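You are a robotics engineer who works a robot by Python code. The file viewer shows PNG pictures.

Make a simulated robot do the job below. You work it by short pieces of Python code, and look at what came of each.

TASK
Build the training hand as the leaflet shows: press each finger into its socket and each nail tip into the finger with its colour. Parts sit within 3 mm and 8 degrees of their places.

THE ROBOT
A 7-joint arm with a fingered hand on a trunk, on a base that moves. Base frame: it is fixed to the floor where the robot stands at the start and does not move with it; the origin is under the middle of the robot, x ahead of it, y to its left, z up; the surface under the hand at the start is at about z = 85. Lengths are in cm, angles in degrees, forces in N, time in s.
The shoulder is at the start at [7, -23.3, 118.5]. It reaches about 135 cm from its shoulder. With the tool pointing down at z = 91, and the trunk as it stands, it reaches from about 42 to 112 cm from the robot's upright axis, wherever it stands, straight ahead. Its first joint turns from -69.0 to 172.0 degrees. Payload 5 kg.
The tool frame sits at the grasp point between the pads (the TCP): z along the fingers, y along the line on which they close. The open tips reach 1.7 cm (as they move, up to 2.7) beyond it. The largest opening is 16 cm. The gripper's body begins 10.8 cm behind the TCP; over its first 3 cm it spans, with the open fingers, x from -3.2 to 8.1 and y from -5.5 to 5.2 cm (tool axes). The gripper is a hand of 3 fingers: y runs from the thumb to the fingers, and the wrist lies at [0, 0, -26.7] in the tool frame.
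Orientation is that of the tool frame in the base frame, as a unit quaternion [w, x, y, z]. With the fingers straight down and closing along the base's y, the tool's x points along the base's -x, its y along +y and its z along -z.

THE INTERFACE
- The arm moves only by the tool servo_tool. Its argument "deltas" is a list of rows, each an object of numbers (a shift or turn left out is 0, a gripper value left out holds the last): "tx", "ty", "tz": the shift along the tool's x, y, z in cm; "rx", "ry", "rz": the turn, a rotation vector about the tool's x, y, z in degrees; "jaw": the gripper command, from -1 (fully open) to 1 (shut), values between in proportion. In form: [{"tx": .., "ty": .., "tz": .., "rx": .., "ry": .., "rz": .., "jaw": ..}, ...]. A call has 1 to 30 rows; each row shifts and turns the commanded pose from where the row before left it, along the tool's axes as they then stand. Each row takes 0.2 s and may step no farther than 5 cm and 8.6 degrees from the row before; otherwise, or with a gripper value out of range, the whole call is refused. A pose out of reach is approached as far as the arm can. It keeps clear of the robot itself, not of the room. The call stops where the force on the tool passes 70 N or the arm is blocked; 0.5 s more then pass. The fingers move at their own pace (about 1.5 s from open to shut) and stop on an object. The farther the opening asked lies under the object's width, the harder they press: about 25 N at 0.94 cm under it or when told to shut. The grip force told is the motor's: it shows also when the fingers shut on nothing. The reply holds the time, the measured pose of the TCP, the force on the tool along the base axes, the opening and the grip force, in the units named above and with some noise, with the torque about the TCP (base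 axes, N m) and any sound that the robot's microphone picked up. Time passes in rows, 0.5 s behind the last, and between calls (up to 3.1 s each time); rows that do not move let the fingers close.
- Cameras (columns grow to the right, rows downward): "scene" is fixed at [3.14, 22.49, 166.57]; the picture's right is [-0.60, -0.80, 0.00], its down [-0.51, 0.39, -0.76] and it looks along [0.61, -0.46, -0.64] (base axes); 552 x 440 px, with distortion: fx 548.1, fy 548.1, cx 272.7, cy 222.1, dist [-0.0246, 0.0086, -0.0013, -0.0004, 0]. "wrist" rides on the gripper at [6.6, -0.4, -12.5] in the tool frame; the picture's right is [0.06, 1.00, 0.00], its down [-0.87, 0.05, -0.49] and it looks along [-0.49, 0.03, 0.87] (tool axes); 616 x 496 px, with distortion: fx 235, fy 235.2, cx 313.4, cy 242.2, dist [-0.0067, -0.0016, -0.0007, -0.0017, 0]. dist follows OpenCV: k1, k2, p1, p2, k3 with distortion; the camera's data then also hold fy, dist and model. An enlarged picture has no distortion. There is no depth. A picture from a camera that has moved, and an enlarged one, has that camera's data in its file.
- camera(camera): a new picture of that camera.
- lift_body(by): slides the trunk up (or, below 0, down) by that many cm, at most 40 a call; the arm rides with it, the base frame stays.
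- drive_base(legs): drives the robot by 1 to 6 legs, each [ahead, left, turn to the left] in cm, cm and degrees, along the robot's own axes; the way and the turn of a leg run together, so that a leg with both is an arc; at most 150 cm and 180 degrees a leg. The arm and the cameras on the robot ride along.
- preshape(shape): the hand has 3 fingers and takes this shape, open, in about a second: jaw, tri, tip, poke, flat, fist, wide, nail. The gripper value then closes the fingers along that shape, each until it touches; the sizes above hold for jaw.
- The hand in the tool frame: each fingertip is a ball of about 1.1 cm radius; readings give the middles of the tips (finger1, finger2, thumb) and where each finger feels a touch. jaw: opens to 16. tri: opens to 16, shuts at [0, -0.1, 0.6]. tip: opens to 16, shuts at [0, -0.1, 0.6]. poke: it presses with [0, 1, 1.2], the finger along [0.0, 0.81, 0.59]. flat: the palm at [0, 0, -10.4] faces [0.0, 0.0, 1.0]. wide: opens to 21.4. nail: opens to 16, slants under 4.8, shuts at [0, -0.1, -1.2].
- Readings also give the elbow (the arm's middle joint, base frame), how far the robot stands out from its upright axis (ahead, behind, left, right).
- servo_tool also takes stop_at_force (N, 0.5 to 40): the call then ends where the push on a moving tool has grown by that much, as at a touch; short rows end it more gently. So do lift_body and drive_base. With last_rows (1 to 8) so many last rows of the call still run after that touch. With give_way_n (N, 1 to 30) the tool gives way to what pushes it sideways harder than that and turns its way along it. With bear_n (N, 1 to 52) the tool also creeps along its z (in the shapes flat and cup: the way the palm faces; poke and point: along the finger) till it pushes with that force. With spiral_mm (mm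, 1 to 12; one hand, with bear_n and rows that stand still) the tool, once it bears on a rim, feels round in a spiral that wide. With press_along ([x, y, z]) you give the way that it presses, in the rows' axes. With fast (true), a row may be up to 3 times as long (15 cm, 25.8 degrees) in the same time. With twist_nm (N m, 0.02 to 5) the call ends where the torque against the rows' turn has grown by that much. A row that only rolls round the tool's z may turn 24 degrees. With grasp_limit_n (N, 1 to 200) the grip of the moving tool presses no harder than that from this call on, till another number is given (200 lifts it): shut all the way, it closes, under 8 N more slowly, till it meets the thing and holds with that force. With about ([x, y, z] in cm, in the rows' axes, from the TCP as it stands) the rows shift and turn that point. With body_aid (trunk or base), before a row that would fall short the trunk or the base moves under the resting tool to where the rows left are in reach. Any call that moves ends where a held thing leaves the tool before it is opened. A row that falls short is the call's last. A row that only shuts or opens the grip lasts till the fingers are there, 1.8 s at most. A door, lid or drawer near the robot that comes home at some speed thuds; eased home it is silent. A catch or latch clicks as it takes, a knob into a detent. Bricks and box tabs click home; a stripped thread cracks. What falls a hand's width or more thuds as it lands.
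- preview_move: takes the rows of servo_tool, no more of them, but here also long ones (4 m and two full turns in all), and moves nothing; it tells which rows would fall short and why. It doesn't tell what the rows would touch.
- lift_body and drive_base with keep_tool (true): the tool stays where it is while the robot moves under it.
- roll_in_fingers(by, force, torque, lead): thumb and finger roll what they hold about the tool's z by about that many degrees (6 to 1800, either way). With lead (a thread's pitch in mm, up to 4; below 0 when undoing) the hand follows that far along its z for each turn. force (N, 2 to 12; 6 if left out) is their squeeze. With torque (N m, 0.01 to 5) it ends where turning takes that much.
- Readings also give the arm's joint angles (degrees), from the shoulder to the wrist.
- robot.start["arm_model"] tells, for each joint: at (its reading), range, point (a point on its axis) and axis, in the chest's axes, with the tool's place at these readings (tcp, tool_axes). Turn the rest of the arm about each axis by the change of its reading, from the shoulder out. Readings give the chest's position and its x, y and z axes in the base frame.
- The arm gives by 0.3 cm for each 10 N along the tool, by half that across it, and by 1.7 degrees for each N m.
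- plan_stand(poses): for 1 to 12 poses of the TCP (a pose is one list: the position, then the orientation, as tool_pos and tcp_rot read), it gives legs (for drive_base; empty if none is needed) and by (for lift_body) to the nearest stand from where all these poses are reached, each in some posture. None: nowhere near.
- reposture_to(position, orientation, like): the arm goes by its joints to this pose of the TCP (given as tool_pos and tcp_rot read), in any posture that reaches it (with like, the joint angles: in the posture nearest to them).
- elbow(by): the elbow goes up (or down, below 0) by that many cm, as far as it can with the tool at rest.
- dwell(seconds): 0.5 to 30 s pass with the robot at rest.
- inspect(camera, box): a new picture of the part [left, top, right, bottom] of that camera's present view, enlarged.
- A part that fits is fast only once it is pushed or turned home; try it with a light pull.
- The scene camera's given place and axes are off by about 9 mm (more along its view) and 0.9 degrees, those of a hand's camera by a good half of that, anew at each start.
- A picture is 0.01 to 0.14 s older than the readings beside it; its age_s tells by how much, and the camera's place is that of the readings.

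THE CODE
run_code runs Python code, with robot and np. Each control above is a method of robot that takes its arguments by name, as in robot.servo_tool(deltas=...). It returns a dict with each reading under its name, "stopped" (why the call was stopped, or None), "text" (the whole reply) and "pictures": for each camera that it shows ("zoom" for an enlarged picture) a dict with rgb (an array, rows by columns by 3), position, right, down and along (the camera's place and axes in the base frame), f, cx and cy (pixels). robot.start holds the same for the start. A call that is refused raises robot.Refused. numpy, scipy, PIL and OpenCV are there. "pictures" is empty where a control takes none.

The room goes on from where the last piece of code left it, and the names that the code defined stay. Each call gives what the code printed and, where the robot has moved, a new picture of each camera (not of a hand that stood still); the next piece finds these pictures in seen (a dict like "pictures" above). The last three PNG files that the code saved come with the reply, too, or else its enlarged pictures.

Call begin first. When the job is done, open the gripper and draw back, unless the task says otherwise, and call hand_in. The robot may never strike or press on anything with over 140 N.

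Request:
begin()

```text
The code runs in /workdir/runs/start0.
t: 0.0
tool_pos: [51.92, -61.04, 122.6]
tcp_rot: [0.0, 0.001, 1.0, 0.001]
ft_force: [-0.8, -0.5, -0.4]
wrist_torque: [0.0, 0.01, 0.0]
opening: 15.99
finger_force: 0.2
shape: jaw
fingertips: [[1.54, 9.01, 0.71], [-1.52, 9.01, 0.74], [-0.01, -9.1, 0.47]]
joint angles: [4.8, 136.4, 1.6, 109.0, -78.7, 45.5, 22.5]
elbow: [7.21, -61.88, 159.21]
trunk travel left (down, up): [-57.5, 36.5]
robot x, y, heading: [-0.25, 0.14, -0.1]
stands out: [57.4, 28.0, 28.0, 72.3]
chest position: [0.3, -0.57, 118.51]
chest axes: [[1.0, 0.0, -0.002], [0.0, 1.0, 0.0053], [0.002, -0.0053, 1.0]]
at 0 s; pictures: scene, wrist
```

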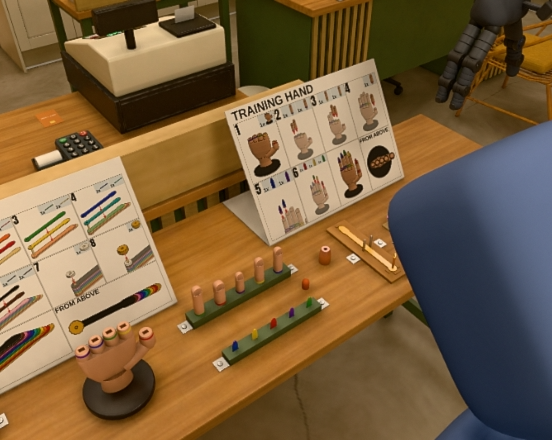

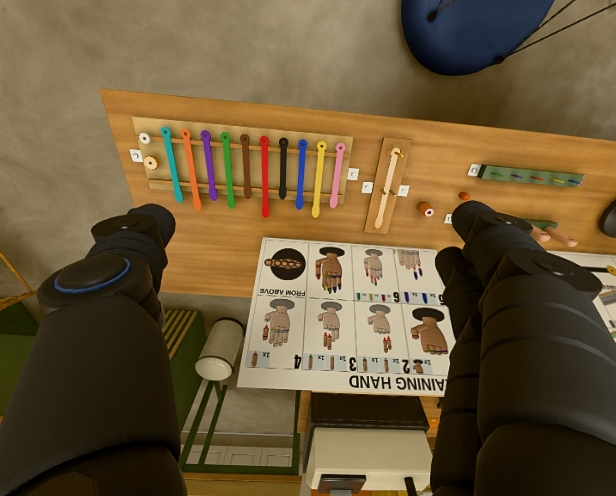

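```python
print(robot.start.keys())
print(robot.start['arm_model'])
from PIL import Image
def save(p,name):
    Image.fromarray(p['rgb']).save(name)
r=robot.inspect(camera='scene',box=[215,50,415,250]); save(r['pictures']['zoom'],'a.png'); print(r['text'])
r=robot.inspect(camera='scene',box=[170,230,340,380]); save(r['pictures']['zoom'],'b.png')
r=robot.inspect(camera='scene',box=[60,305,180,425]); save(r['pictures']['zoom'],'c.png')
z=r['pictures']['zoom']; print({k:v for k,v in z.items() if k!='rgb'}, z['rgb'].shape)
```

```text
dict_keys(['stopped', 'text', 't', 'tool_pos', 'tcp_rot', 'ft_force', 'wrist_torque', 'opening', 'finger_force', 'shape', 'fingertips', 'joint angles', 'elbow', 'trunk travel left (down, up)', 'robot x, y, heading', 'stands out', 'chest position', 'chest axes', 'pictures', 'arm_model'])
{'at': [4.83, 136.41, 1.61, 109.03, -78.66, 45.49, 22.46], 'range': [[-66.0, 170.0], [-23.0, 147.0], [-147.0, 147.0], [2.0, 144.0], [-84.0, 84.0], [-115.0, 115.0], [-172.0, 172.0]], 'point': [[6.76, -13.9, 0.14], [6.76, -22.69, 0.19], [5.71, -34.24, 12.41], [7.01, -61.12, 41.31], [48.74, -53.22, 38.22], [51.32, -59.49, 31.68], [51.34, -59.54, 26.18]], 'axis': [[0.0, -1.0, 0.0053], [-0.9963, -0.0004, -0.0861], [-0.0624, -0.6857, 0.7252], [-0.0873, 0.7276, 0.6804], [0.2652, -0.6414, 0.7199], [0.9243, 0.3816, -0.0005], [0.0033, -0.0092, -1.0]], 'slides': [False, False, False, False, False, False, False], 'tcp': [51.41, -59.73, 5.0], 'tool_axes': [[-1.0, 0.0005, -0.0033], [0.0005, 1.0, -0.0092], [0.0033, -0.0092, -1.0]]}
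2.21 times; it has an f, cx and cy of its own
{'position': array([  3.14,  22.49, 166.57]), 'right': array([-0.6023, -0.7983,  0.    ]), 'down': array([-0.5144,  0.3881, -0.7647]), 'along': array([ 0.6104, -0.4606, -0.6444]), 'f': 1997.3, 'cx': 835.2, 'cy': -302.7, 'age_s': 0.096} (443, 552, 3)
at 0 s; pictures: a.png, b.png, c.png
```

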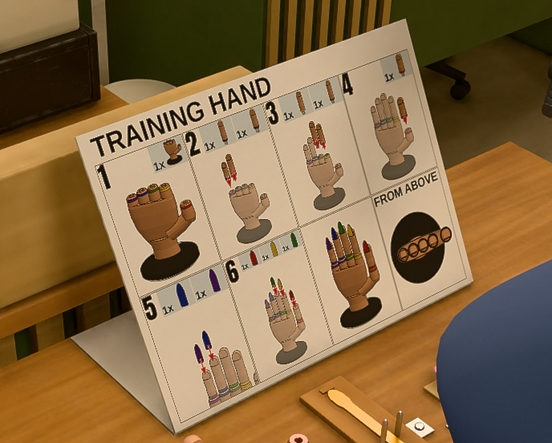

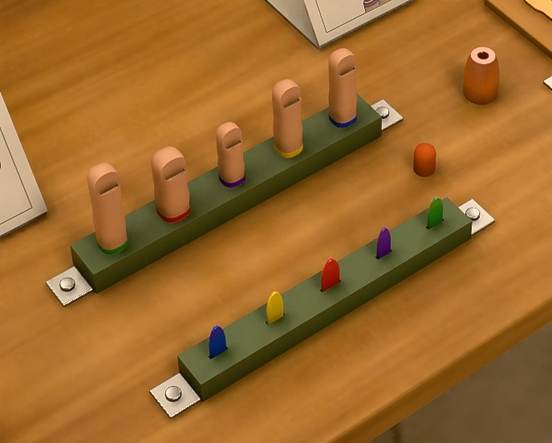

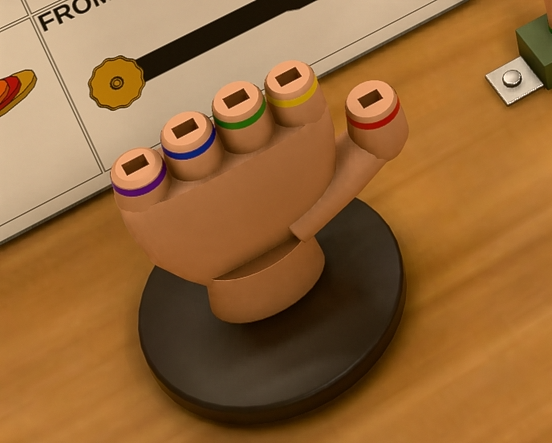

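```python
def zoom(cam,box,name=None):
    r=robot.inspect(camera=cam,box=[int(b) for b in box]); z=r['pictures']['zoom']
    if name: save(z,name)
    return z
zoom('scene',[240,95,325,180],'a.png')
zoom('scene',[305,65,400,160],'b.png')
zoom('scene',[250,155,345,245],'c.png')
```

```text
at 0 s; pictures: a.png, b.png, c.png
```

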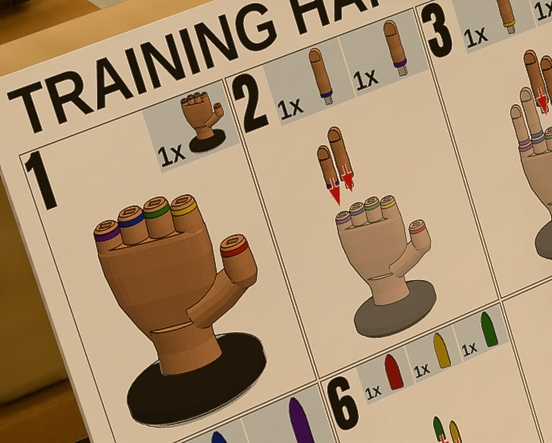

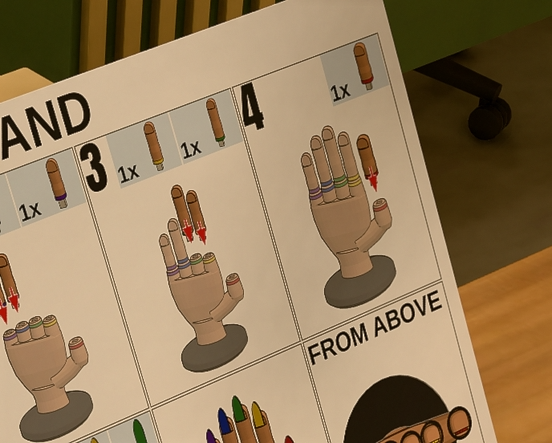

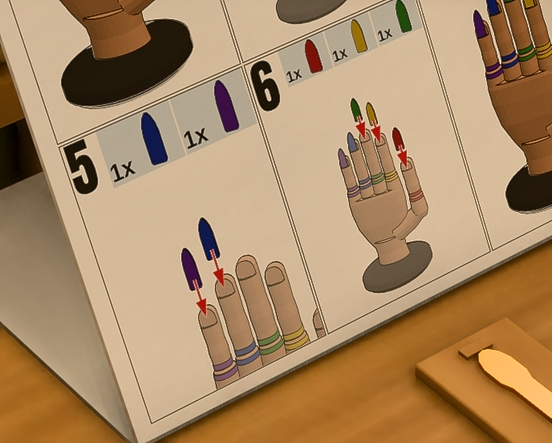

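```python
zoom('scene',[325,125,410,205],'a.png')
z=zoom('wrist',[235,230,475,400]); Image.fromarray(z['rgb'][::-1,::-1]).resize((1232,int(z['rgb'].shape[0]*1232/z['rgb'].shape[1]))).save('b.png')
zoom('scene',[180,240,300,340],'c.png')
```

```text
at 0 s; pictures: a.png, b.png, c.png
```

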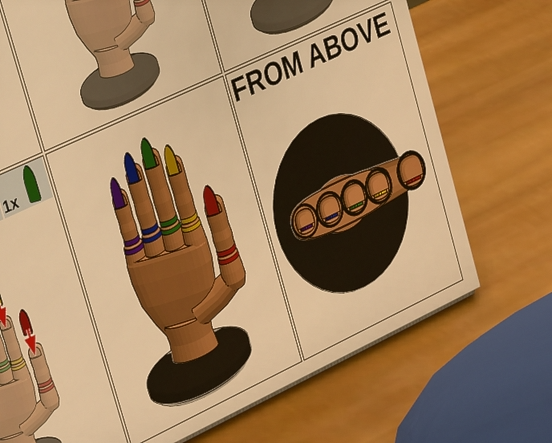

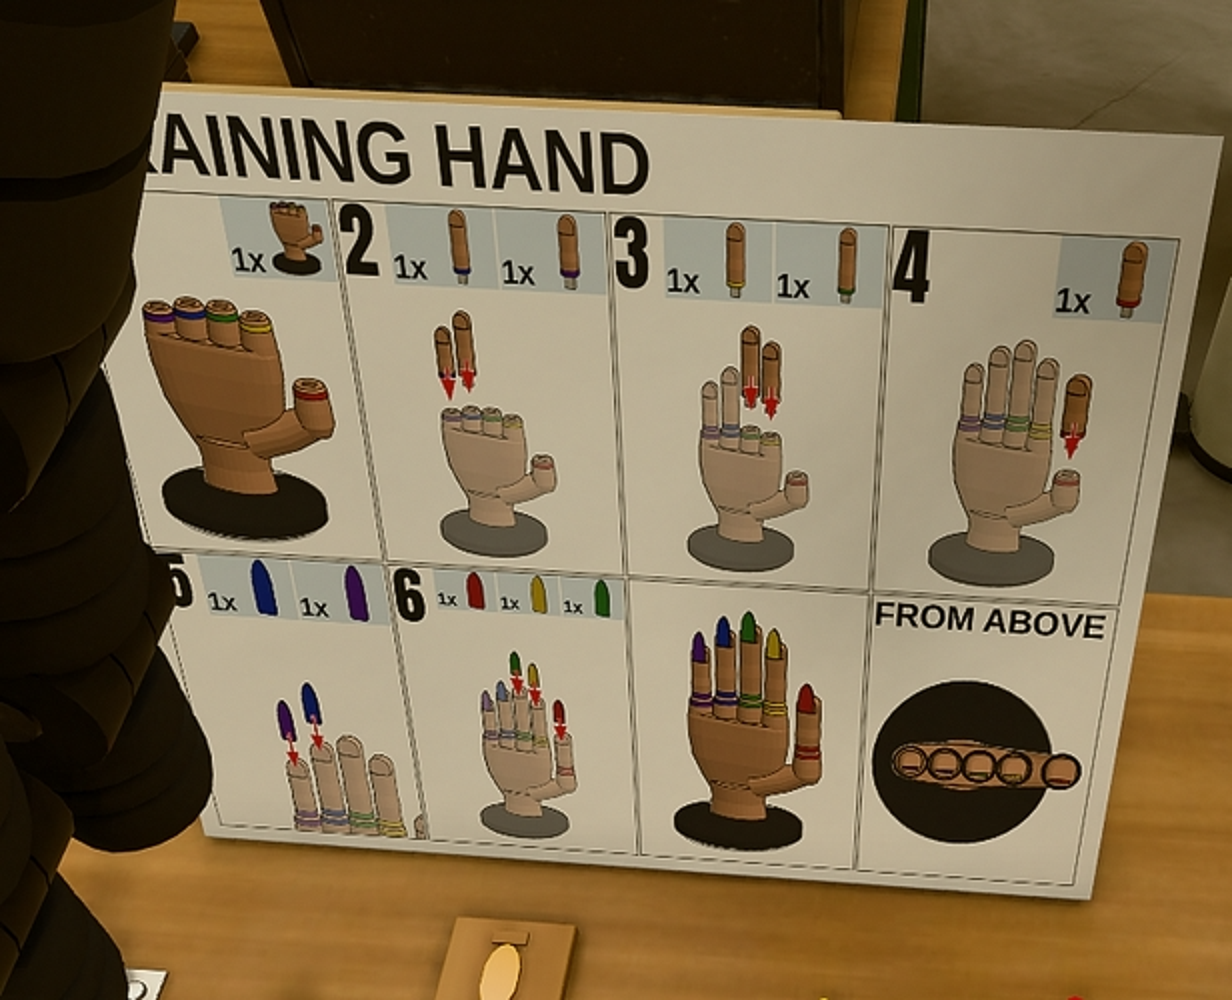

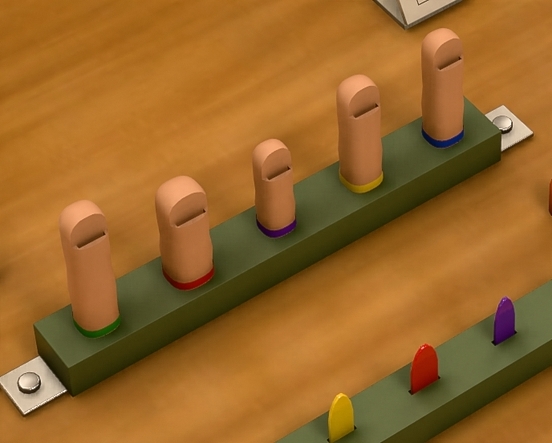

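```python
import cv2
from scipy.spatial.transform import Rotation as Rot
np.set_printoptions(precision=2,suppress=True,linewidth=150)
def ray(p,u,v):
    if 'dist' in p and p.get('dist') is not None:
        K=np.array([[p['f'],0,p['cx']],[0,p.get('fy',p['f']),p['cy']],[0,0,1]],float)
        x,y=cv2.undistortPoints(np.array([[[u,v]]],float),K,np.array(p['dist'],float))[0,0]
    else:
        x=(u-p['cx'])/p['f']; y=(v-p['cy'])/p['f']
    d=np.array(p['along'])+x*np.array(p['right'])+y*np.array(p['down'])
    return np.array(p['position'],float),d/np.linalg.norm(d)
def onz(p,u,v,z):
    o,d=ray(p,u,v); return o+d*(z-o[2])/d[2]
def proj(p,X):
    X=np.array(X,float)-np.array(p['position'])
    c=np.array([X@p['right'],X@p['down'],X@p['along']])
    if 'dist' in p and p.get('dist') is not None:
        K=np.array([[p['f'],0,p['cx']],[0,p.get('fy',p['f']),p['cy']],[0,0,1]],float)
        return cv2.projectPoints(c[None],np.zeros(3),np.zeros(3),K,np.array(p['dist'],float))[0][0,0]
    return np.array([p['cx']+p['f']*c[0]/c[2],p['cy']+p['f']*c[1]/c[2]])
def tri(rays):
    A=np.zeros((3,3));b=np.zeros(3)
    for o,d in rays:
        M=np.eye(3)-np.outer(d,d);A+=M;b+=M@o
    X=np.linalg.solve(A,b)
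    return X,[round(float(np.linalg.norm(np.cross(X-o,d))),3) for o,d in rays]
S=robot.start['pictures']['scene'];W=robot.start['pictures']['wrist']
print({k:v for k,v in W.items() if k!='rgb'})
for n,uv in dict(disc=(118,392),fr_l=(185,327),fr_r=(292,270),nr_l=(222,364),nr_r=(322,303),edge1=(200,440),edge2=(410,297),leaf1=(272,246),leaf2=(403,179),leafB=(178,302),leafB2=(0,395),barrel=(324,262)).items():
    print(n,onz(S,*uv,85))
for n,uv in dict(nr_r=(473,170),fr_r=(449,218),leaf2=(263,237),corner=(101,89)).items():
    print(n,onz(W,*uv,85))
print(tri([ray(S,322,303),ray(W,473,170)]))
print(tri([ray(S,403,179),ray(W,263,237)]))
```

```text
{'position': array([ 45.25, -61.48, 134.87]), 'right': array([-0.06,  1.  ,  0.  ]), 'down': array([0.87, 0.05, 0.49]), 'along': array([ 0.49,  0.03, -0.87]), 'f': 235.0, 'cx': 313.4, 'cy': 242.2, 'fy': 235.2, 'dist': array([-0.01, -0.  , -0.  , -0.  ,  0.  ]), 'model': 'radial', 'age_s': 0.073}
disc [60.51 12.02 85.  ]
fr_l [65.86 -4.13 85.  ]
fr_r [ 65.55 -29.67  85.  ]
nr_l [54.69 -5.17 85.  ]
nr_r [ 54.85 -28.68  85.  ]
edge1 [44.78  5.4  85.  ]
edge2 [ 45.45 -43.69  85.  ]
leaf1 [ 74.   -30.79  85.  ]
leaf2 [ 73.99 -72.62  85.  ]
leafB [72.13 -6.19 85.  ]
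leafB2 [71.91 28.3  85.  ]
barrel [ 63.32 -36.59  85.  ]
nr_r [ 54.06 -27.37  85.  ]
fr_r [ 65.05 -28.68  85.  ]
leaf2 [ 72.68 -71.84  85.  ]
corner [ 44.33 -99.44  85.  ]
(array([ 54.01, -28.02,  86.07]), [0.143, 0.143])
(array([ 72.73, -71.58,  85.81]), [0.455, 0.455])
at 0 s; pictures: none, as the robot has not moved
```

```python
np.set_printoptions(precision=3,suppress=True,linewidth=150)
print({k:v for k,v in W.items() if k!='rgb'})
r=robot.preshape(shape='tip'); print(r['text'])
for j in [0,0.5,0.7,0.85,1.0]:
    r=robot.servo_tool(deltas=[{'jaw':j}],grasp_limit_n=10); print(j,r['opening'],r['fingertips'],r['finger_force'])
print(r['text'])
print(r.keys())
```

```text
{'position': array([ 45.25, -61.48, 134.87]), 'right': array([-0.062,  0.998,  0.002]), 'down': array([0.869, 0.053, 0.492]), 'along': array([ 0.491,  0.032, -0.871]), 'f': 235.0, 'cx': 313.4, 'cy': 242.2, 'fy': 235.2, 'dist': array([-0.007, -0.002, -0.001, -0.002,  0.   ]), 'model': 'radial', 'age_s': 0.073}
t: 0.9
tool_pos: [51.88, -61.05, 122.64]
tcp_rot: [-0.001, 0.001, 1.0, 0.001]
ft_force: [0.8, 0.1, 0.7]
wrist_torque: [0.0, 0.04, 0.0]
opening: 15.99
finger_force: 0.0
shape: tip
fingertips: [[1.54, 9.01, 0.71], [-1.52, 9.01, 0.74], [-0.01, -9.1, 0.47]]
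joint angles: [4.8, 136.4, 1.6, 109.0, -78.7, 45.6, 22.4]
elbow: [7.34, -62.18, 159.5]
trunk travel left (down, up): [-57.5, 36.5]
robot x, y, heading: [-0.25, 0.14, -0.1]
stands out: [57.4, 28.0, 28.0, 72.3]
chest position: [0.3, -0.57, 118.51]
chest axes: [[1.0, 0.0, -0.002], [0.0, 1.0, 0.0053], [0.002, -0.0053, 1.0]]
0 8.01 [[1.49, 4.98, 0.61], [-1.46, 5.03, 0.64], [-0.05, -5.28, 0.53]] 0.1
0.5 4.16 [[1.53, 3.03, 0.61], [-1.59, 2.99, 0.63], [0.01, -3.22, 0.43]] 0.0
0.7 2.39 [[1.53, 2.29, 0.51], [-1.51, 2.23, 0.54], [-0.04, -2.47, 0.5]] 0.0
0.85 1.28 [[1.48, 1.5, 0.52], [-1.46, 1.46, 0.41], [-0.06, -1.46, 0.4]] 0.0
1.0 0.03 [[1.48, 0.59, 0.46], [-1.5, 0.62, 0.47], [-0.01, -0.69, 0.27]] 9.8
t: 8.9
tool_pos: [51.69, -61.05, 122.78]
tcp_rot: [-0.001, 0.001, 1.0, 0.001]
ft_force: [-0.3, -0.2, 0.4]
mean force: [-0.05, -0.15, 0.3]
wrist_torque: [0.0, 0.02, 0.01]
opening: 0.03
finger_force: 9.8
shape: tip
fingertips: [[1.48, 0.59, 0.46], [-1.5, 0.62, 0.47], [-0.01, -0.69, 0.27]]
joint angles: [4.9, 136.5, 1.7, 109.0, -78.8, 45.7, 22.4]
elbow: [7.23, -61.83, 159.55]
joints allow a turn about the tool's z of: [150.0, -190.0]
trunk travel left (down, up): [-57.5, 36.5]
robot x, y, heading: [-0.25, 0.14, -0.1]
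stands out: [57.4, 28.0, 28.0, 72.2]
chest position: [0.3, -0.57, 118.51]
chest axes: [[1.0, 0.0, -0.002], [0.0, 1.0, 0.0053], [0.002, -0.0053, 1.0]]
dict_keys(['stopped', 'text', 't', 'tool_pos', 'tcp_rot', 'ft_force', 'mean force', 'wrist_torque', 'opening', 'finger_force', 'shape', 'fingertips', 'joint angles', 'elbow', "joints allow a turn about the tool's z of", 'trunk travel left (down, up)', 'robot x, y, heading', 'stands out', 'chest position', 'chest axes', 'pictures'])
at 9 s; pictures: scene, wrist
```

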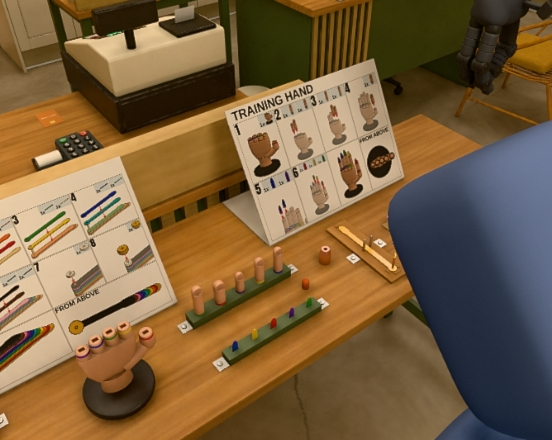

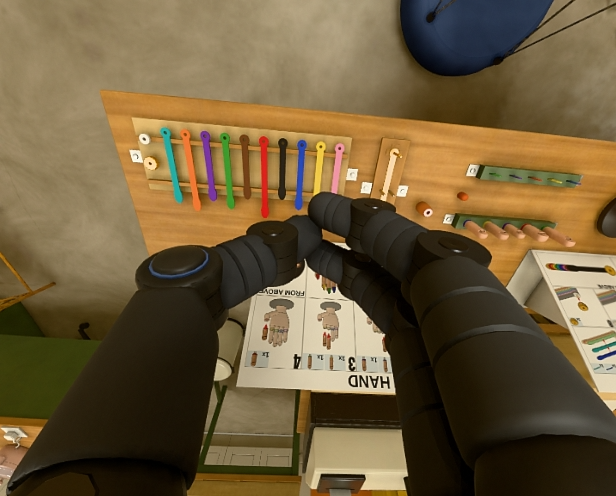

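```python
zoom('wrist',[230,150,400,300],'a.png')
for sh in ['tri','nail']:
    r=robot.preshape(shape=sh); print(sh,r['opening'],r['fingertips'])
    for j in [0.4,0.6,0.75,0.85,0.93,1.0]:
        r=robot.servo_tool(deltas=[{'jaw':j}],grasp_limit_n=10); print(j,r['opening'],r['fingertips'],r['finger_force'])
        if sh=='nail' and j==0.85: zoom('wrist',[230,150,400,300],'b.png')
zoom('wrist',[230,150,400,300],'c.png')
```

```text
tri 15.87 [[1.52, 8.48, 0.99], [-1.47, 8.38, 0.94], [-0.04, -8.55, 0.76]]
0.4 4.93 [[1.45, 3.37, 0.59], [-1.5, 3.37, 0.62], [-0.04, -3.71, 0.47]] 0.0
0.6 3.16 [[1.44, 2.64, 0.64], [-1.51, 2.59, 0.61], [-0.05, -2.74, 0.56]] 0.1
0.75 1.94 [[1.49, 1.81, 0.47], [-1.46, 1.81, 0.56], [-0.02, -1.61, 0.25]] 0.1
0.85 1.37 [[1.53, 1.78, 0.59], [-1.45, 1.66, 0.62], [-0.06, -1.62, 0.46]] 0.1
0.93 0.46 [[1.55, 1.32, 0.61], [-1.47, 1.34, 0.68], [0.01, -1.42, 0.53]] 0.1
1.0 0.01 [[1.51, 0.45, 0.45], [-1.46, 0.5, 0.46], [0.03, -0.69, 0.29]] 10.0
nail 15.91 [[1.5, 8.33, 0.83], [-1.46, 8.32, 0.85], [-0.03, -8.56, 0.7]]
0.4 4.9 [[1.36, 3.4, -1.12], [-1.46, 3.32, -1.16], [-0.08, -3.59, -1.25]] 0.0
0.6 3.18 [[1.51, 2.6, -1.23], [-1.45, 2.64, -1.16], [0.05, -2.71, -1.37]] 0.0
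0.75 2.08 [[1.53, 1.95, -1.17], [-1.55, 2.01, -1.18], [-0.02, -2.24, -1.34]] 0.1
0.85 1.21 [[1.49, 1.62, -1.16], [-1.57, 1.59, -1.21], [-0.03, -1.72, -1.43]] 0.1
0.93 0.48 [[1.54, 1.25, -1.08], [-1.59, 1.32, -1.13], [0.02, -1.37, -1.28]] 0.1
1.0 0.04 [[1.51, 0.54, -1.26], [-1.46, 0.59, -1.33], [0.05, -0.66, -1.47]] 10.1
at 29 s; pictures: scene, wrist, a.png, b.png, c.png
```

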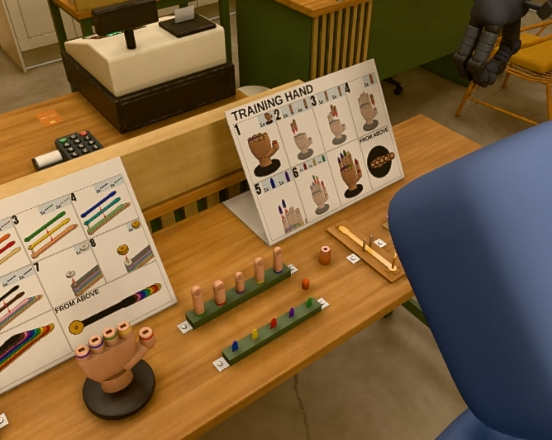

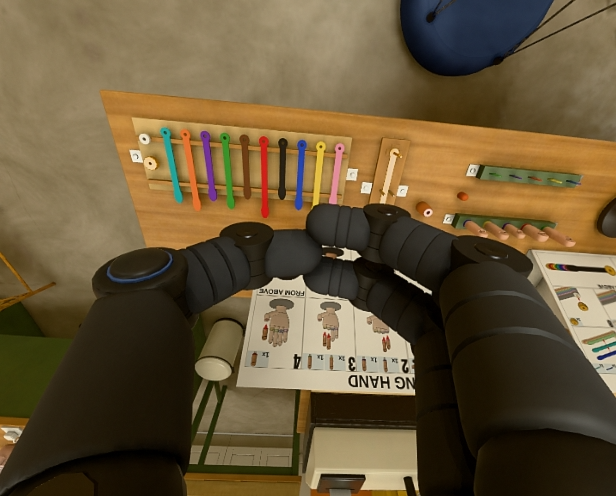

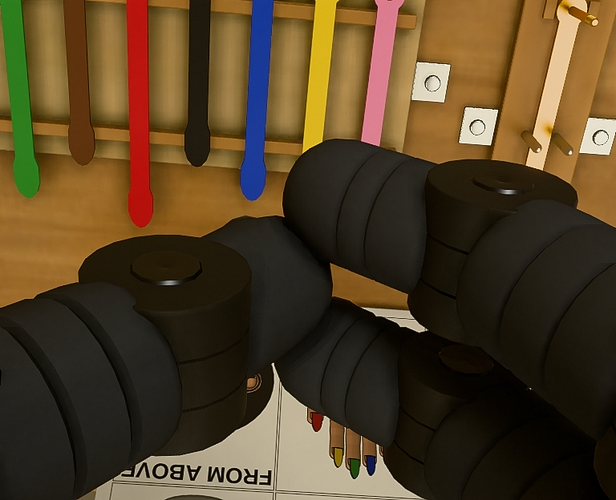

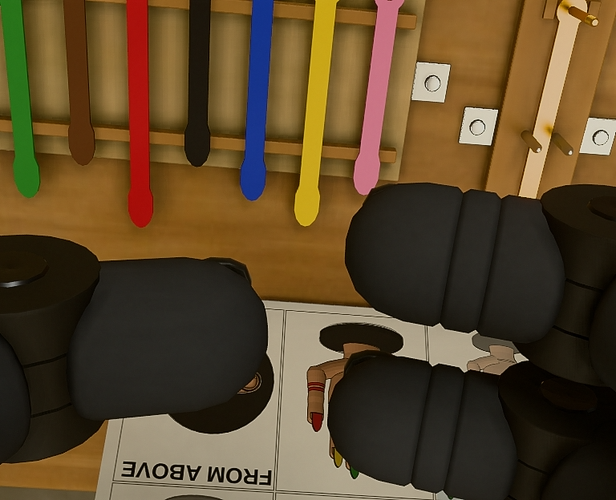

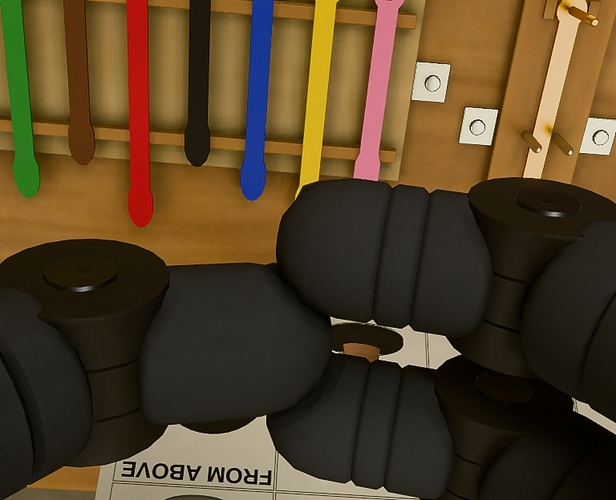

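```python
def Rq(q): return Rot.from_quat([q[1],q[2],q[3],q[0]])
last={}
def upd(r):
    global last
    if 'tool_pos' in r: last=r
    return r
def pose(r=None):
    r=r or last
    return np.array(r['tool_pos'],float),Rq(r['tcp_rot'])
def rows_to(p1,R1,p0=None,R0=None,step=4.0,rstep=7.0,n=None):
    if p0 is None: p0,R0=pose()
    p1=np.array(p1,float)
    rv=(R0.inv()*R1).as_rotvec()
    if n is None: n=max(1,int(np.ceil(max(np.linalg.norm(p1-p0)/step,np.degrees(np.linalg.norm(rv))/rstep))))
    rows=[];R=R0
    for i in range(n):
        d=R.inv().apply((p1-p0)/n); a=np.degrees(rv/n)
        rows.append(dict(tx=float(d[0]),ty=float(d[1]),tz=float(d[2]),rx=float(a[0]),ry=float(a[1]),rz=float(a[2])))
        R=R*Rot.from_rotvec(rv/n)
    return rows
def brief(r):
    p,R=pose(r)
    e=np.degrees((R*RB.inv()).as_rotvec())
    print('t',r['t'],'pos',p,'rot-RB',e.round(1),'F',r.get('mean force',r['ft_force']),'open',r['opening'],'grip',r['finger_force'],'stop',r['stopped'])
RB=Rot.from_matrix(np.array([[0,-1,0],[-1,0,0],[0,0,-1]],float).T)
RA=Rot.from_matrix(np.array([[0,1,0],[1,0,0],[0,0,-1]],float).T)
r=upd(robot.preshape(shape='jaw')); brief(r)
for i in range(4):
    r=upd(robot.dwell(seconds=0.5)); brief(r)
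r=robot.camera(camera='wrist'); print(r['text'],r.keys())
rows=rows_to([58,-22,120],RB)
print(len(rows)); print(robot.preview_move(deltas=rows)['text'])
rows=rows_to([58,-22,120],RA)
print(len(rows)); print(robot.preview_move(deltas=rows)['text'])
def quat(R):
    q=R.as_quat(); return [float(q[3]),float(q[0]),float(q[1]),float(q[2])]
print(robot.plan_stand(poses=[[60,16,105]+quat(RB),[60,16,118]+quat(RB),[54,-26,89]+quat(RB),[65,-26,92]+quat(RB),[54,-7,89]+quat(RB)])['text'])
```

```text
t 31.5 pos [ 51.69 -61.04 122.78] rot-RB [ -0.    0.2 -90.1] F [-0.3, 0.0, -0.1] open 14.73 grip 0.0 stop None
t 32.0 pos [ 51.69 -61.05 122.78] rot-RB [ -0.    0.2 -90.1] F [-0.01, 0.31, -0.36] open 15.94 grip 0.0 stop None
t 32.5 pos [ 51.69 -61.05 122.78] rot-RB [ -0.    0.2 -90.1] F [0.13, -0.12, -0.22] open 15.94 grip 0.1 stop None
t 33.0 pos [ 51.69 -61.05 122.78] rot-RB [ -0.    0.2 -90.1] F [-0.17, 0.01, 0.39] open 15.94 grip 0.0 stop None
t 33.5 pos [ 51.69 -61.05 122.78] rot-RB [ -0.    0.2 -90.1] F [-0.25, -0.11, -0.08] open 15.94 grip 0.1 stop None
taken dict_keys(['stopped', 'text', 'taken', 'pictures'])
13
every row is in reach
fingertips at the last pose, as now bent (base frame): [[49.0, -23.4, 119.3], [49.0, -20.4, 119.3], [67.2, -21.9, 119.4]]
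13
every row is in reach
fingertips at the last pose, as now bent (base frame): [[67.0, -20.3, 119.3], [67.0, -23.3, 119.3], [48.8, -21.9, 119.3]]
legs: []
by: 0.0
at 34 s; pictures: scene, wrist
```

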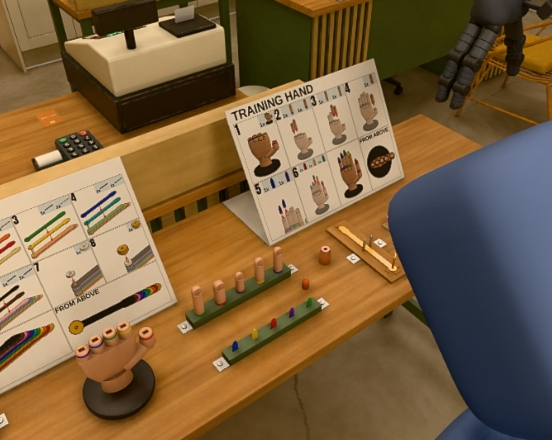

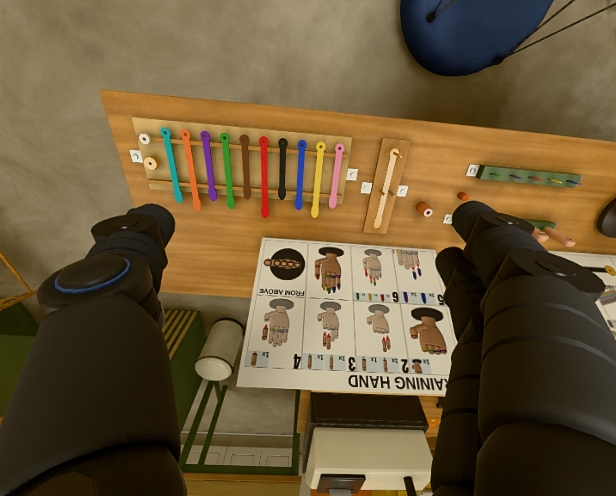

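```python
def go(p,R=None,step=4.0,rstep=7.0,jaw=None,quiet=False,**kw):
    R=RB if R is None else R
    rows=rows_to(p,R,step=step,rstep=rstep)
    if jaw is not None: rows[0]['jaw']=jaw
    while rows:
        r=upd(robot.servo_tool(deltas=rows[:30],**kw)); rows=rows[30:]
        if r['stopped']: break
    if not quiet: brief(r)
    return r
r=go([58,-22,120]); print(r['text'])
```

```text
t 36.6 pos [ 58.11 -21.86 119.68] rot-RB [-0.2 -0.2  0.3] F [0.3, 0.8, -0.5] open 15.94 grip 0.1 stop None
t: 36.6
tool_pos: [58.11, -21.86, 119.68]
tcp_rot: [0.0, 0.709, -0.705, 0.003]
ft_force: [0.3, 0.8, -0.5]
wrist_torque: [-0.02, 0.02, -0.01]
opening: 15.94
finger_force: 0.1
shape: jaw
fingertips: [[1.46, 8.98, 0.58], [-1.46, 9.0, 0.63], [-0.04, -9.21, 0.51]]
joint angles: [-22.5, 144.1, 49.5, 121.4, -69.2, 45.9, -15.7]
elbow: [27.01, -54.04, 161.28]
joints allow a turn about the tool's z of: [190.0, -150.0]
trunk travel left (down, up): [-57.5, 36.5]
robot x, y, heading: [-0.25, 0.14, -0.1]
stands out: [68.7, 28.0, 28.0, 64.3]
chest position: [0.48, -0.37, 118.48]
chest axes: [[1.0, -0.0003, -0.0037], [0.0003, 1.0, 0.0035], [0.0037, -0.0035, 1.0]]
at 37 s; pictures: scene, wrist
```

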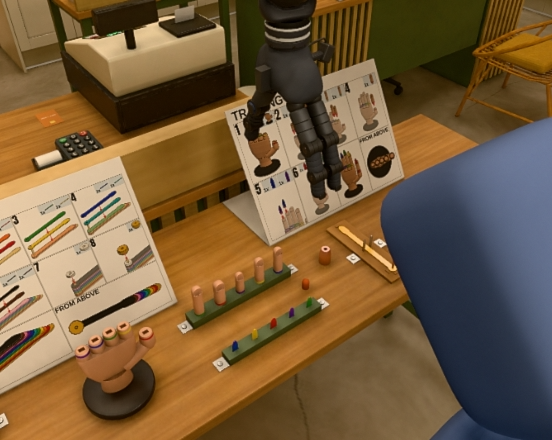

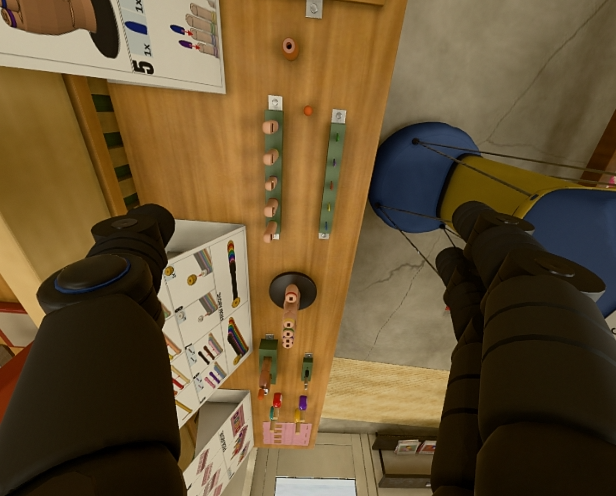

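```python
import time,pickle
sift=cv2.SIFT_create(nfeatures=700,contrastThreshold=0.02)
views=[]
def tiles(cam,boxes):
    pts=[];des=[];zs=[]
    for b in boxes:
        z=zoom(cam,b); zs.append(z)
        g=cv2.cvtColor(z['rgb'],cv2.COLOR_RGB2GRAY)
        k,d=sift.detectAndCompute(g,None)
        if d is None: continue
        uv=np.array([kk.pt for kk in k])
        pts.append((uv-[z['cx'],z['cy']])/z['f']);des.append(d)
    v=dict(cam=cam,pos=np.array(z['position']),R=np.array([z['right'],z['down'],z['along']]).T,pts=np.vstack(pts),des=np.vstack(des),zs=zs,tool=pose())
    views.append(v); return v
WB=[[x,y,x+154,y+124] for x in (160,314) for y in (0,124,248,372)]
t0=time.time()
upd(robot.dwell(seconds=0.5))
v=tiles('wrist',WB); print(len(v['pts']),time.time()-t0)
print(v['pos'],v['R'].round(5).tolist(),[(z['f'],z['cx'],z['cy']) for z in v['zs']])
save(v['zs'][1],'a.png');save(v['zs'][2],'b.png')
def rotw(ax,deg): return Rot.from_rotvec(np.radians(deg)*np.array(ax,float))
for p,R in [([58,-22,108],RB),([58,-10,112],RB),([58,4,114],RB)]:
    go(p,R); upd(robot.dwell(seconds=0.5)); brief(last); tiles('wrist',WB)
print(last['text'])
```

```text
2864 21.675172090530396
[ 58.54 -28.48 132.26] [[-0.9978, -0.0592, -0.0289], [-0.0658, 0.8682, 0.4918], [-0.004, 0.4926, -0.8703]] [(931.9, 611.8, 968.6), (939.2, 613.2, 474.7), (937.1, 613.2, -21.3), (922.9, 610.0, -511.1), (922.6, -2.8, 963.8), (931.9, -2.5, 474.0), (929.8, -2.5, -20.4), (913.7, -1.3, -506.0)]
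t 38.8 pos [ 57.95 -22.22 108.15] rot-RB [-0.1 -0.1  0. ] F [-0.9, 0.3, 0.0] open 15.94 grip 0.0 stop None
t 39.3 pos [ 57.95 -22.22 108.16] rot-RB [-0.1 -0.1  0. ] F [0.01, -0.01, 0.02] open 15.94 grip 0.0 stop None
t 41.4 pos [ 58.06 -10.04 111.83] rot-RB [-0.   0.3 -0. ] F [0.7, 0.9, 0.1] open 15.94 grip 0.2 stop None
t 41.9 pos [ 58.03 -10.02 111.85] rot-RB [-0.   0.3 -0. ] F [0.05, 0.26, 0.29] open 15.94 grip 0.0 stop None
t 42.7 pos [ 57.89  -8.91 112.15] rot-RB [0.5 0.  0. ] F [-0.3, -0.1, 0.3] open 15.94 grip 0.1 stop None
t 43.2 pos [ 58.02  -8.97 112.01] rot-RB [0.5 0.  0. ] F [-0.08, -0.2, -0.39] open 15.94 grip 0.1 stop None
t: 43.2
tool_pos: [58.02, -8.97, 112.01]
tcp_rot: [-0.003, 0.707, -0.707, -0.003]
ft_force: [0.5, 0.8, 0.1]
mean force: [-0.08, -0.2, -0.39]
wrist_torque: [-0.01, -0.01, 0.03]
opening: 15.94
finger_force: 0.1
shape: jaw
fingertips: [[1.46, 8.98, 0.58], [-1.46, 9.0, 0.63], [-0.04, -9.21, 0.51]]
joint angles: [-51.8, 147.0, 82.1, 122.4, -83.6, 33.8, -0.8]
elbow: [45.95, -50.76, 148.3]
trunk travel left (down, up): [-57.5, 36.5]
robot x, y, heading: [-0.25, 0.14, -0.1]
stands out: [68.7, 28.0, 28.0, 59.5]
chest position: [0.48, -0.35, 118.39]
chest axes: [[1.0, 0.0001, -0.0039], [-0.0001, 1.0, 0.0033], [0.0039, -0.0033, 1.0]]
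at 43 s; pictures: scene, wrist, a.png, b.png
```

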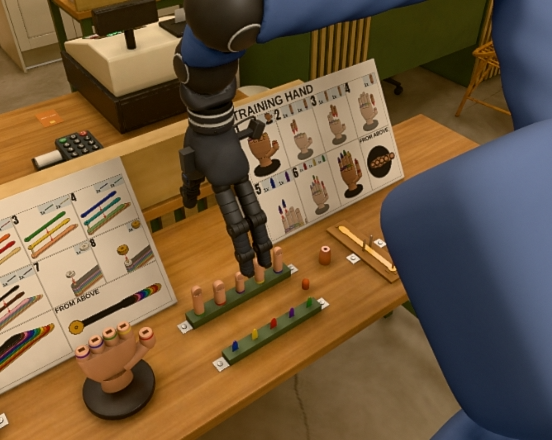

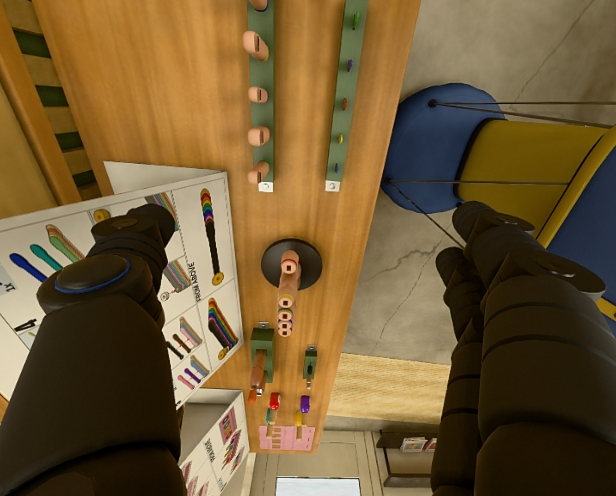

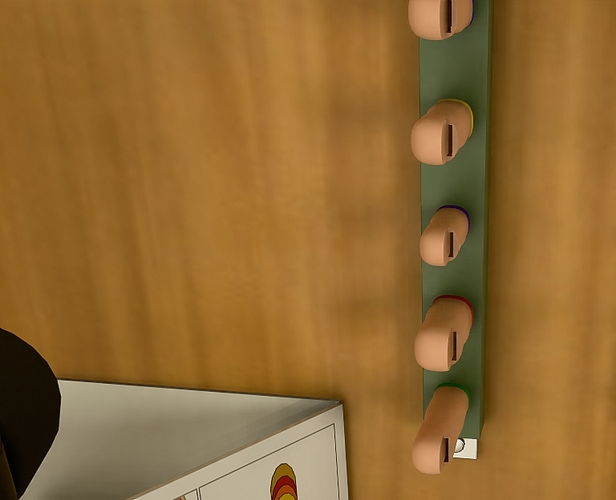

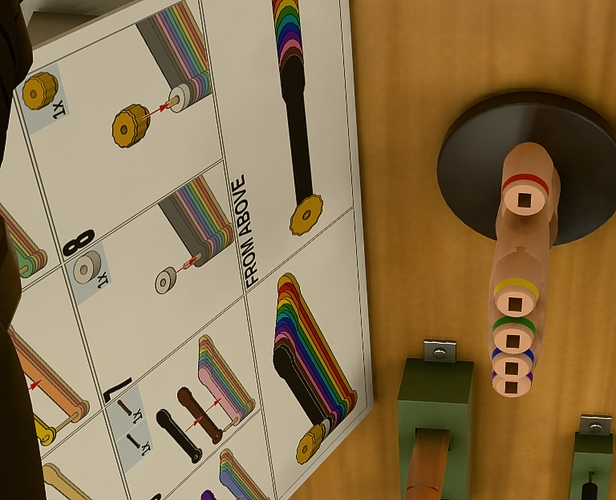

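```python
print(seen['scene']['position'],seen['scene']['along'],S['position'],S['along'])
AM=robot.start['arm_model']
at=np.array(AM['at']);PT=np.array(AM['point']);AX=np.array(AM['axis']);AX/=np.linalg.norm(AX,axis=1)[:,None];RG=np.array(AM['range'])
T0=np.array(AM['tcp']);TR0=Rot.from_matrix(np.array(AM['tool_axes']).T).as_matrix()
def fk(q):
    R=np.eye(3);t=np.zeros(3);js=[]
    for i in range(7):
        js.append(R@PT[i]+t)
        Ri=cv2.Rodrigues(AX[i]*np.radians(q[i]-at[i]))[0]
        t=R@(PT[i]-Ri@PT[i])+t;R=R@Ri
    return R@T0+t,R@TR0,js
p,R,js=fk(last['joint angles']); print(p+last['chest position'],last['tool_pos'])
from scipy.optimize import least_squares
mid=RG.mean(1);hw=(RG[:,1]-RG[:,0])/2
def ik(pc,Rt,q0):
    def f(q):
        p,R,_=fk(q)
        return np.r_[p-pc,30*cv2.Rodrigues(Rt.T@R)[0].ravel(),0.3*((q-mid)/hw)**3]
    s=least_squares(f,q0,bounds=(RG[:,0],RG[:,1]),max_nfev=60)
    return s.x,np.linalg.norm(s.fun[:6]),np.min(np.minimum(s.x-RG[:,0],RG[:,1]-s.x))
q0=np.clip(np.array(last['joint angles']),RG[:,0]+1,RG[:,1]-1)
for bx,by,hd,dz in [(0,0,0,0),(0,0,0,20),(0,0,0,35),(0,25,0,0),(0,25,0,20),(0,0,30,0),(0,0,30,20),(-15,0,0,20),(-15,15,0,10),(-10,0,40,10)]:
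    out=[]
    Rb=rotw([0,0,1],hd)
    for P in [(60,16,108),(60,8,102),(65,-26,92),(54,-7,89)]:
        pc=Rb.inv().apply(np.array(P)-[bx,by,118.5+dz])
        q,e,m=ik(pc,(Rb.inv()*RB).as_matrix(),q0); out.append((round(e,1),round(m)))
        if P[1]==16: qq=q; el=Rb.apply(fk(q)[2][3])+[bx,by,118.5+dz]
    print((bx,by,hd,dz),out,qq.round(),el.round())
```

```text
[  3.14  22.49 166.57] [ 0.61  -0.461 -0.644] [  3.14  22.49 166.57] [ 0.61  -0.461 -0.644]
[ 57.911  -8.356 112.477] [58.02, -8.97, 112.01]
(0, 0, 0, 0) [(np.float64(15.1), 0), (np.float64(10.0), 0), (np.float64(0.0), 7), (np.float64(1.5), 0)] [-64. 147.  89. 124. -65.  22.  10.] [ 51. -50. 140.]
(0, 0, 0, 20) [(np.float64(17.2), 0), (np.float64(13.3), 0), (np.float64(0.0), 1), (np.float64(8.5), 0)] [-66. 147.  69. 128. -49.   8.   7.] [ 52. -50. 158.]
(0, 0, 0, 35) [(np.float64(22.1), 0), (np.float64(19.4), 0), (np.float64(7.4), 0), (np.float64(17.7), 0)] [-66. 147.  53. 129. -35.  -0.   0.] [ 52. -51. 172.]
(0, 25, 0, 0) [(np.float64(0.0), 0), (np.float64(0.0), 3), (np.float64(0.0), 18), (np.float64(0.0), 9)] [-52. 147.  75. 122. -78.  30.  -2.] [ 46. -25. 148.]
(0, 25, 0, 20) [(np.float64(0.8), 0), (np.float64(0.0), 1), (np.float64(0.0), 13), (np.float64(0.0), 4)] [-66. 147.  67. 126. -69.  11.   1.] [ 52. -25. 157.]
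(0, 0, 30, 0) [(np.float64(0.0), 2), (np.float64(0.0), 8), (np.float64(0.0), 10), (np.float64(2.0), 0)] [-37. 145.  54. 124. -64.  34.  24.] [ 58. -26. 156.]
(0, 0, 30, 20) [(np.float64(0.0), 1), (np.float64(0.0), 6), (np.float64(0.0), 4), (np.float64(0.0), 4)] [-55. 146.  50. 127. -58.  13.  27.] [ 67. -21. 165.]
(-15, 0, 0, 20) [(np.float64(19.6), 0), (np.float64(15.9), 0), (np.float64(2.8), 0), (np.float64(10.3), 0)] [-66. 147.  66. 116. -46.   9.  -4.] [ 37. -50. 157.]
(-15, 15, 0, 10) [(np.float64(8.5), 0), (np.float64(4.5), 0), (np.float64(0.0), 7), (np.float64(0.0), 1)] [-66. 147.  75. 110. -69.  17. -10.] [ 37. -35. 148.]
(-10, 0, 40, 10) [(np.float64(0.0), 11), (np.float64(0.0), 17), (np.float64(0.0), 21), (np.float64(0.0), 7)] [-37. 136.  35. 121. -61.  24.  16.] [ 55. -24. 161.]
at 43 s; pictures: none, as the robot has not moved
```

```python
print(onz(seen['wrist'],400,362,0),onz(seen['wrist'],520,378,0),onz(seen['wrist'],385,140,0))
for bx,by,hd,dz in [(0,35,0,0),(0,42,0,0),(0,35,0,-10),(-8,35,0,0),(-8,42,0,0),(-8,25,20,0),(-8,15,30,0),(-8,15,30,-10),(-8,5,40,0),(-12,0,45,0),(-12,0,45,-10),(-10,30,15,-5)]:
    out=[]
    Rb=rotw([0,0,1],hd)
    for P in [(60,16,112),(60,8,102),(65,-26,92),(54,-7,89),(54,-26,89)]:
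        pc=Rb.inv().apply(np.array(P)-[bx,by,118.5+dz])
        q,e,m=ik(pc,(Rb.inv()*RB).as_matrix(),q0); out.append((round(float(e),1),round(m)))
        if P[1]==16: qq=q; el=Rb.apply(fk(q)[2][3])+[bx,by,118.5+dz]
    print((bx,by,hd,dz),out,qq.round(),el.round())
```

```text
[-28.96  171.098   0.   ] [-148.468  189.988    0.   ] [22.529 -3.945  0.   ]
(0, 35, 0, 0) [(0.0, 3), (0.0, 9), (0.0, 20), (0.0, 13), (0.0, 25)] [-31. 144.  50. 123. -65.  38. -11.] [ 33. -18. 158.]
(0, 42, 0, 0) [(0.0, 7), (0.0, 13), (0.0, 21), (0.0, 17), (0.0, 26)] [-26. 140.  42. 123. -65.  38. -18.] [ 29. -14. 158.]
(0, 35, 0, -10) [(0.0, 0), (0.0, 7), (0.0, 16), (0.0, 14), (0.0, 20)] [-24. 147.  49. 117. -69.  48. -17.] [ 28. -16. 152.]
(-8, 35, 0, 0) [(0.0, 0), (0.0, 6), (0.0, 16), (0.0, 17), (0.0, 23)] [-37. 147.  52. 112. -69.  37. -19.] [ 30. -16. 156.]
(-8, 42, 0, 0) [(0.0, 3), (0.0, 9), (0.0, 17), (0.0, 20), (0.0, 24)] [-32. 144.  43. 112. -67.  38. -25.] [ 26. -11. 157.]
(-8, 25, 20, 0) [(0.0, 9), (0.0, 15), (0.0, 24), (0.0, 11), (0.0, 22)] [-23. 138.  35. 121. -65.  38.  -6.] [ 37. -20. 158.]
(-8, 15, 30, 0) [(0.0, 10), (0.0, 15), (0.0, 23), (0.0, 6), (0.0, 13)] [-21. 137.  33. 122. -65.  38.   4.] [ 43. -24. 158.]
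(-8, 15, 30, -10) [(0.0, 5), (0.0, 13), (0.0, 17), (0.0, 6), (0.0, 14)] [-14. 142.  32. 116. -69.  48.  -3.] [ 38. -23. 152.]
(-8, 5, 40, 0) [(0.0, 10), (0.0, 14), (0.0, 20), (0.0, 2), (0.0, 6)] [-19. 137.  30. 122. -65.  38.  11.] [ 48. -26. 158.]
(-12, 0, 45, 0) [(0.0, 10), (0.0, 17), (0.0, 21), (0.0, 6), (0.0, 9)] [-19. 137.  26. 117. -66.  38.   9.] [ 47. -25. 158.]
(-12, 0, 45, -10) [(0.0, 5), (0.0, 13), (0.0, 15), (0.0, 6), (0.0, 9)] [-13. 142.  25. 111. -70.  47.   3.] [ 42. -25. 152.]
(-10, 30, 15, -5) [(0.0, 5), (0.0, 12), (0.0, 21), (0.0, 17), (0.0, 23)] [-22. 142.  36. 114. -68.  43. -15.] [ 30. -17. 155.]
at 43 s; pictures: none, as the robot has not moved
```

```python
go([56,-24,122])
r=upd(robot.drive_base(legs=[[-5,18,0]])); print(r['text'])
r=robot.camera(camera='scene'); print(r['pictures']['scene']['position'],r['pictures']['scene']['along'])
```

```text
t 45.4 pos [ 55.89 -23.77 122.26] rot-RB [0.2 0.2 0.2] F [0.8, 0.6, -0.5] open 15.94 grip 0.1 stop None
t: 47.4
tool_pos: [50.84, -5.89, 122.17]
tcp_rot: [0.0, 0.708, -0.706, -0.001]
ft_force: [-0.8, -0.4, 1.2]
wrist_torque: [-0.03, 0.0, 0.01]
opening: 15.94
finger_force: 0.1
shape: jaw
fingertips: [[1.46, 8.98, 0.58], [-1.46, 9.0, 0.63], [-0.04, -9.21, 0.51]]
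joint angles: [-20.4, 141.4, 51.1, 121.8, -74.1, 48.2, -18.7]
elbow: [19.95, -37.8, 160.43]
trunk travel left (down, up): [-57.5, 36.5]
robot x, y, heading: [-4.86, 17.99, -0.1]
stands out: [66.5, 28.0, 28.0, 66.3]
chest position: [-4.6, 17.67, 118.58]
chest axes: [[1.0, -0.0001, -0.0027], [0.0001, 1.0, 0.0031], [0.0027, -0.0031, 1.0]]
[  3.14  22.49 166.57] [ 0.61  -0.461 -0.644]
at 47 s; pictures: scene, wrist
```

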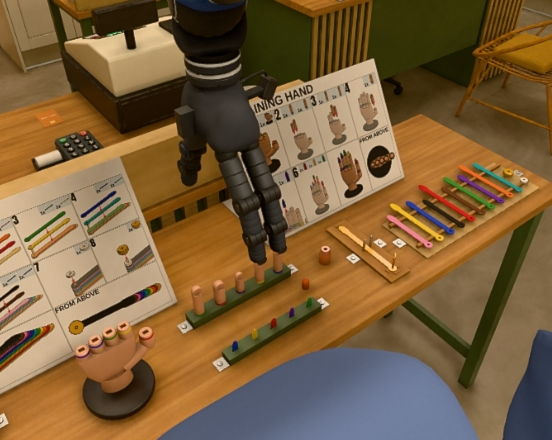

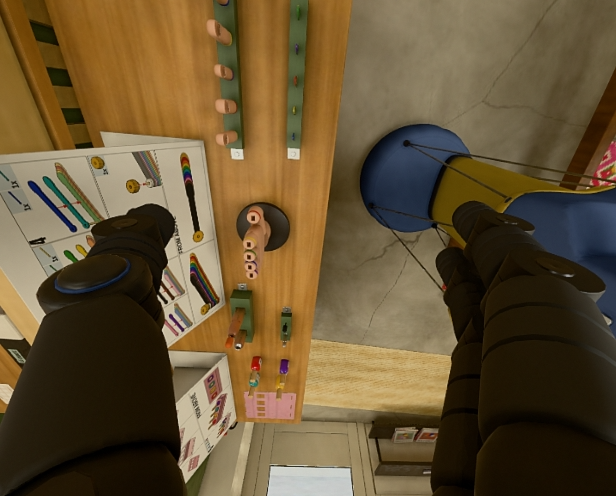

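```python
r=upd(robot.drive_base(legs=[[-5,0,0],[0,0,25]])); brief(r)
r=go([58,6,114]); print(r['text'])
```

```text
t 49.7 pos [ 50.74  20.13 122.25] rot-RB [ 0.   0.2 25.3] F [0.2, -0.3, -0.1] open 15.94 grip 0.0 stop None
t 51.8 pos [ 58.09   5.94 113.71] rot-RB [ 0.1 -0.1  0. ] F [-0.1, 0.1, -0.1] open 15.94 grip 0.0 stop None
t: 51.8
tool_pos: [58.09, 5.94, 113.71]
tcp_rot: [-0.001, 0.707, -0.707, 0.0]
ft_force: [-0.1, 0.1, -0.1]
wrist_torque: [0.0, -0.01, 0.01]
opening: 15.94
finger_force: 0.0
shape: jaw
fingertips: [[1.46, 8.98, 0.58], [-1.46, 9.0, 0.63], [-0.04, -9.21, 0.51]]
joint angles: [-14.0, 132.6, 30.0, 123.4, -72.3, 38.8, -8.5]
elbow: [34.86, -31.04, 155.87]
joints allow a turn about the tool's z of: [180.0, -160.0]
trunk travel left (down, up): [-57.5, 36.5]
robot x, y, heading: [-9.99, 18.06, 25.2]
stands out: [66.7, 28.0, 28.0, 74.2]
chest position: [-9.53, 17.54, 118.39]
chest axes: [[0.9052, 0.4251, -0.0028], [-0.4251, 0.9051, 0.0047], [0.0045, -0.0031, 1.0]]
at 52 s; pictures: scene, wrist
```

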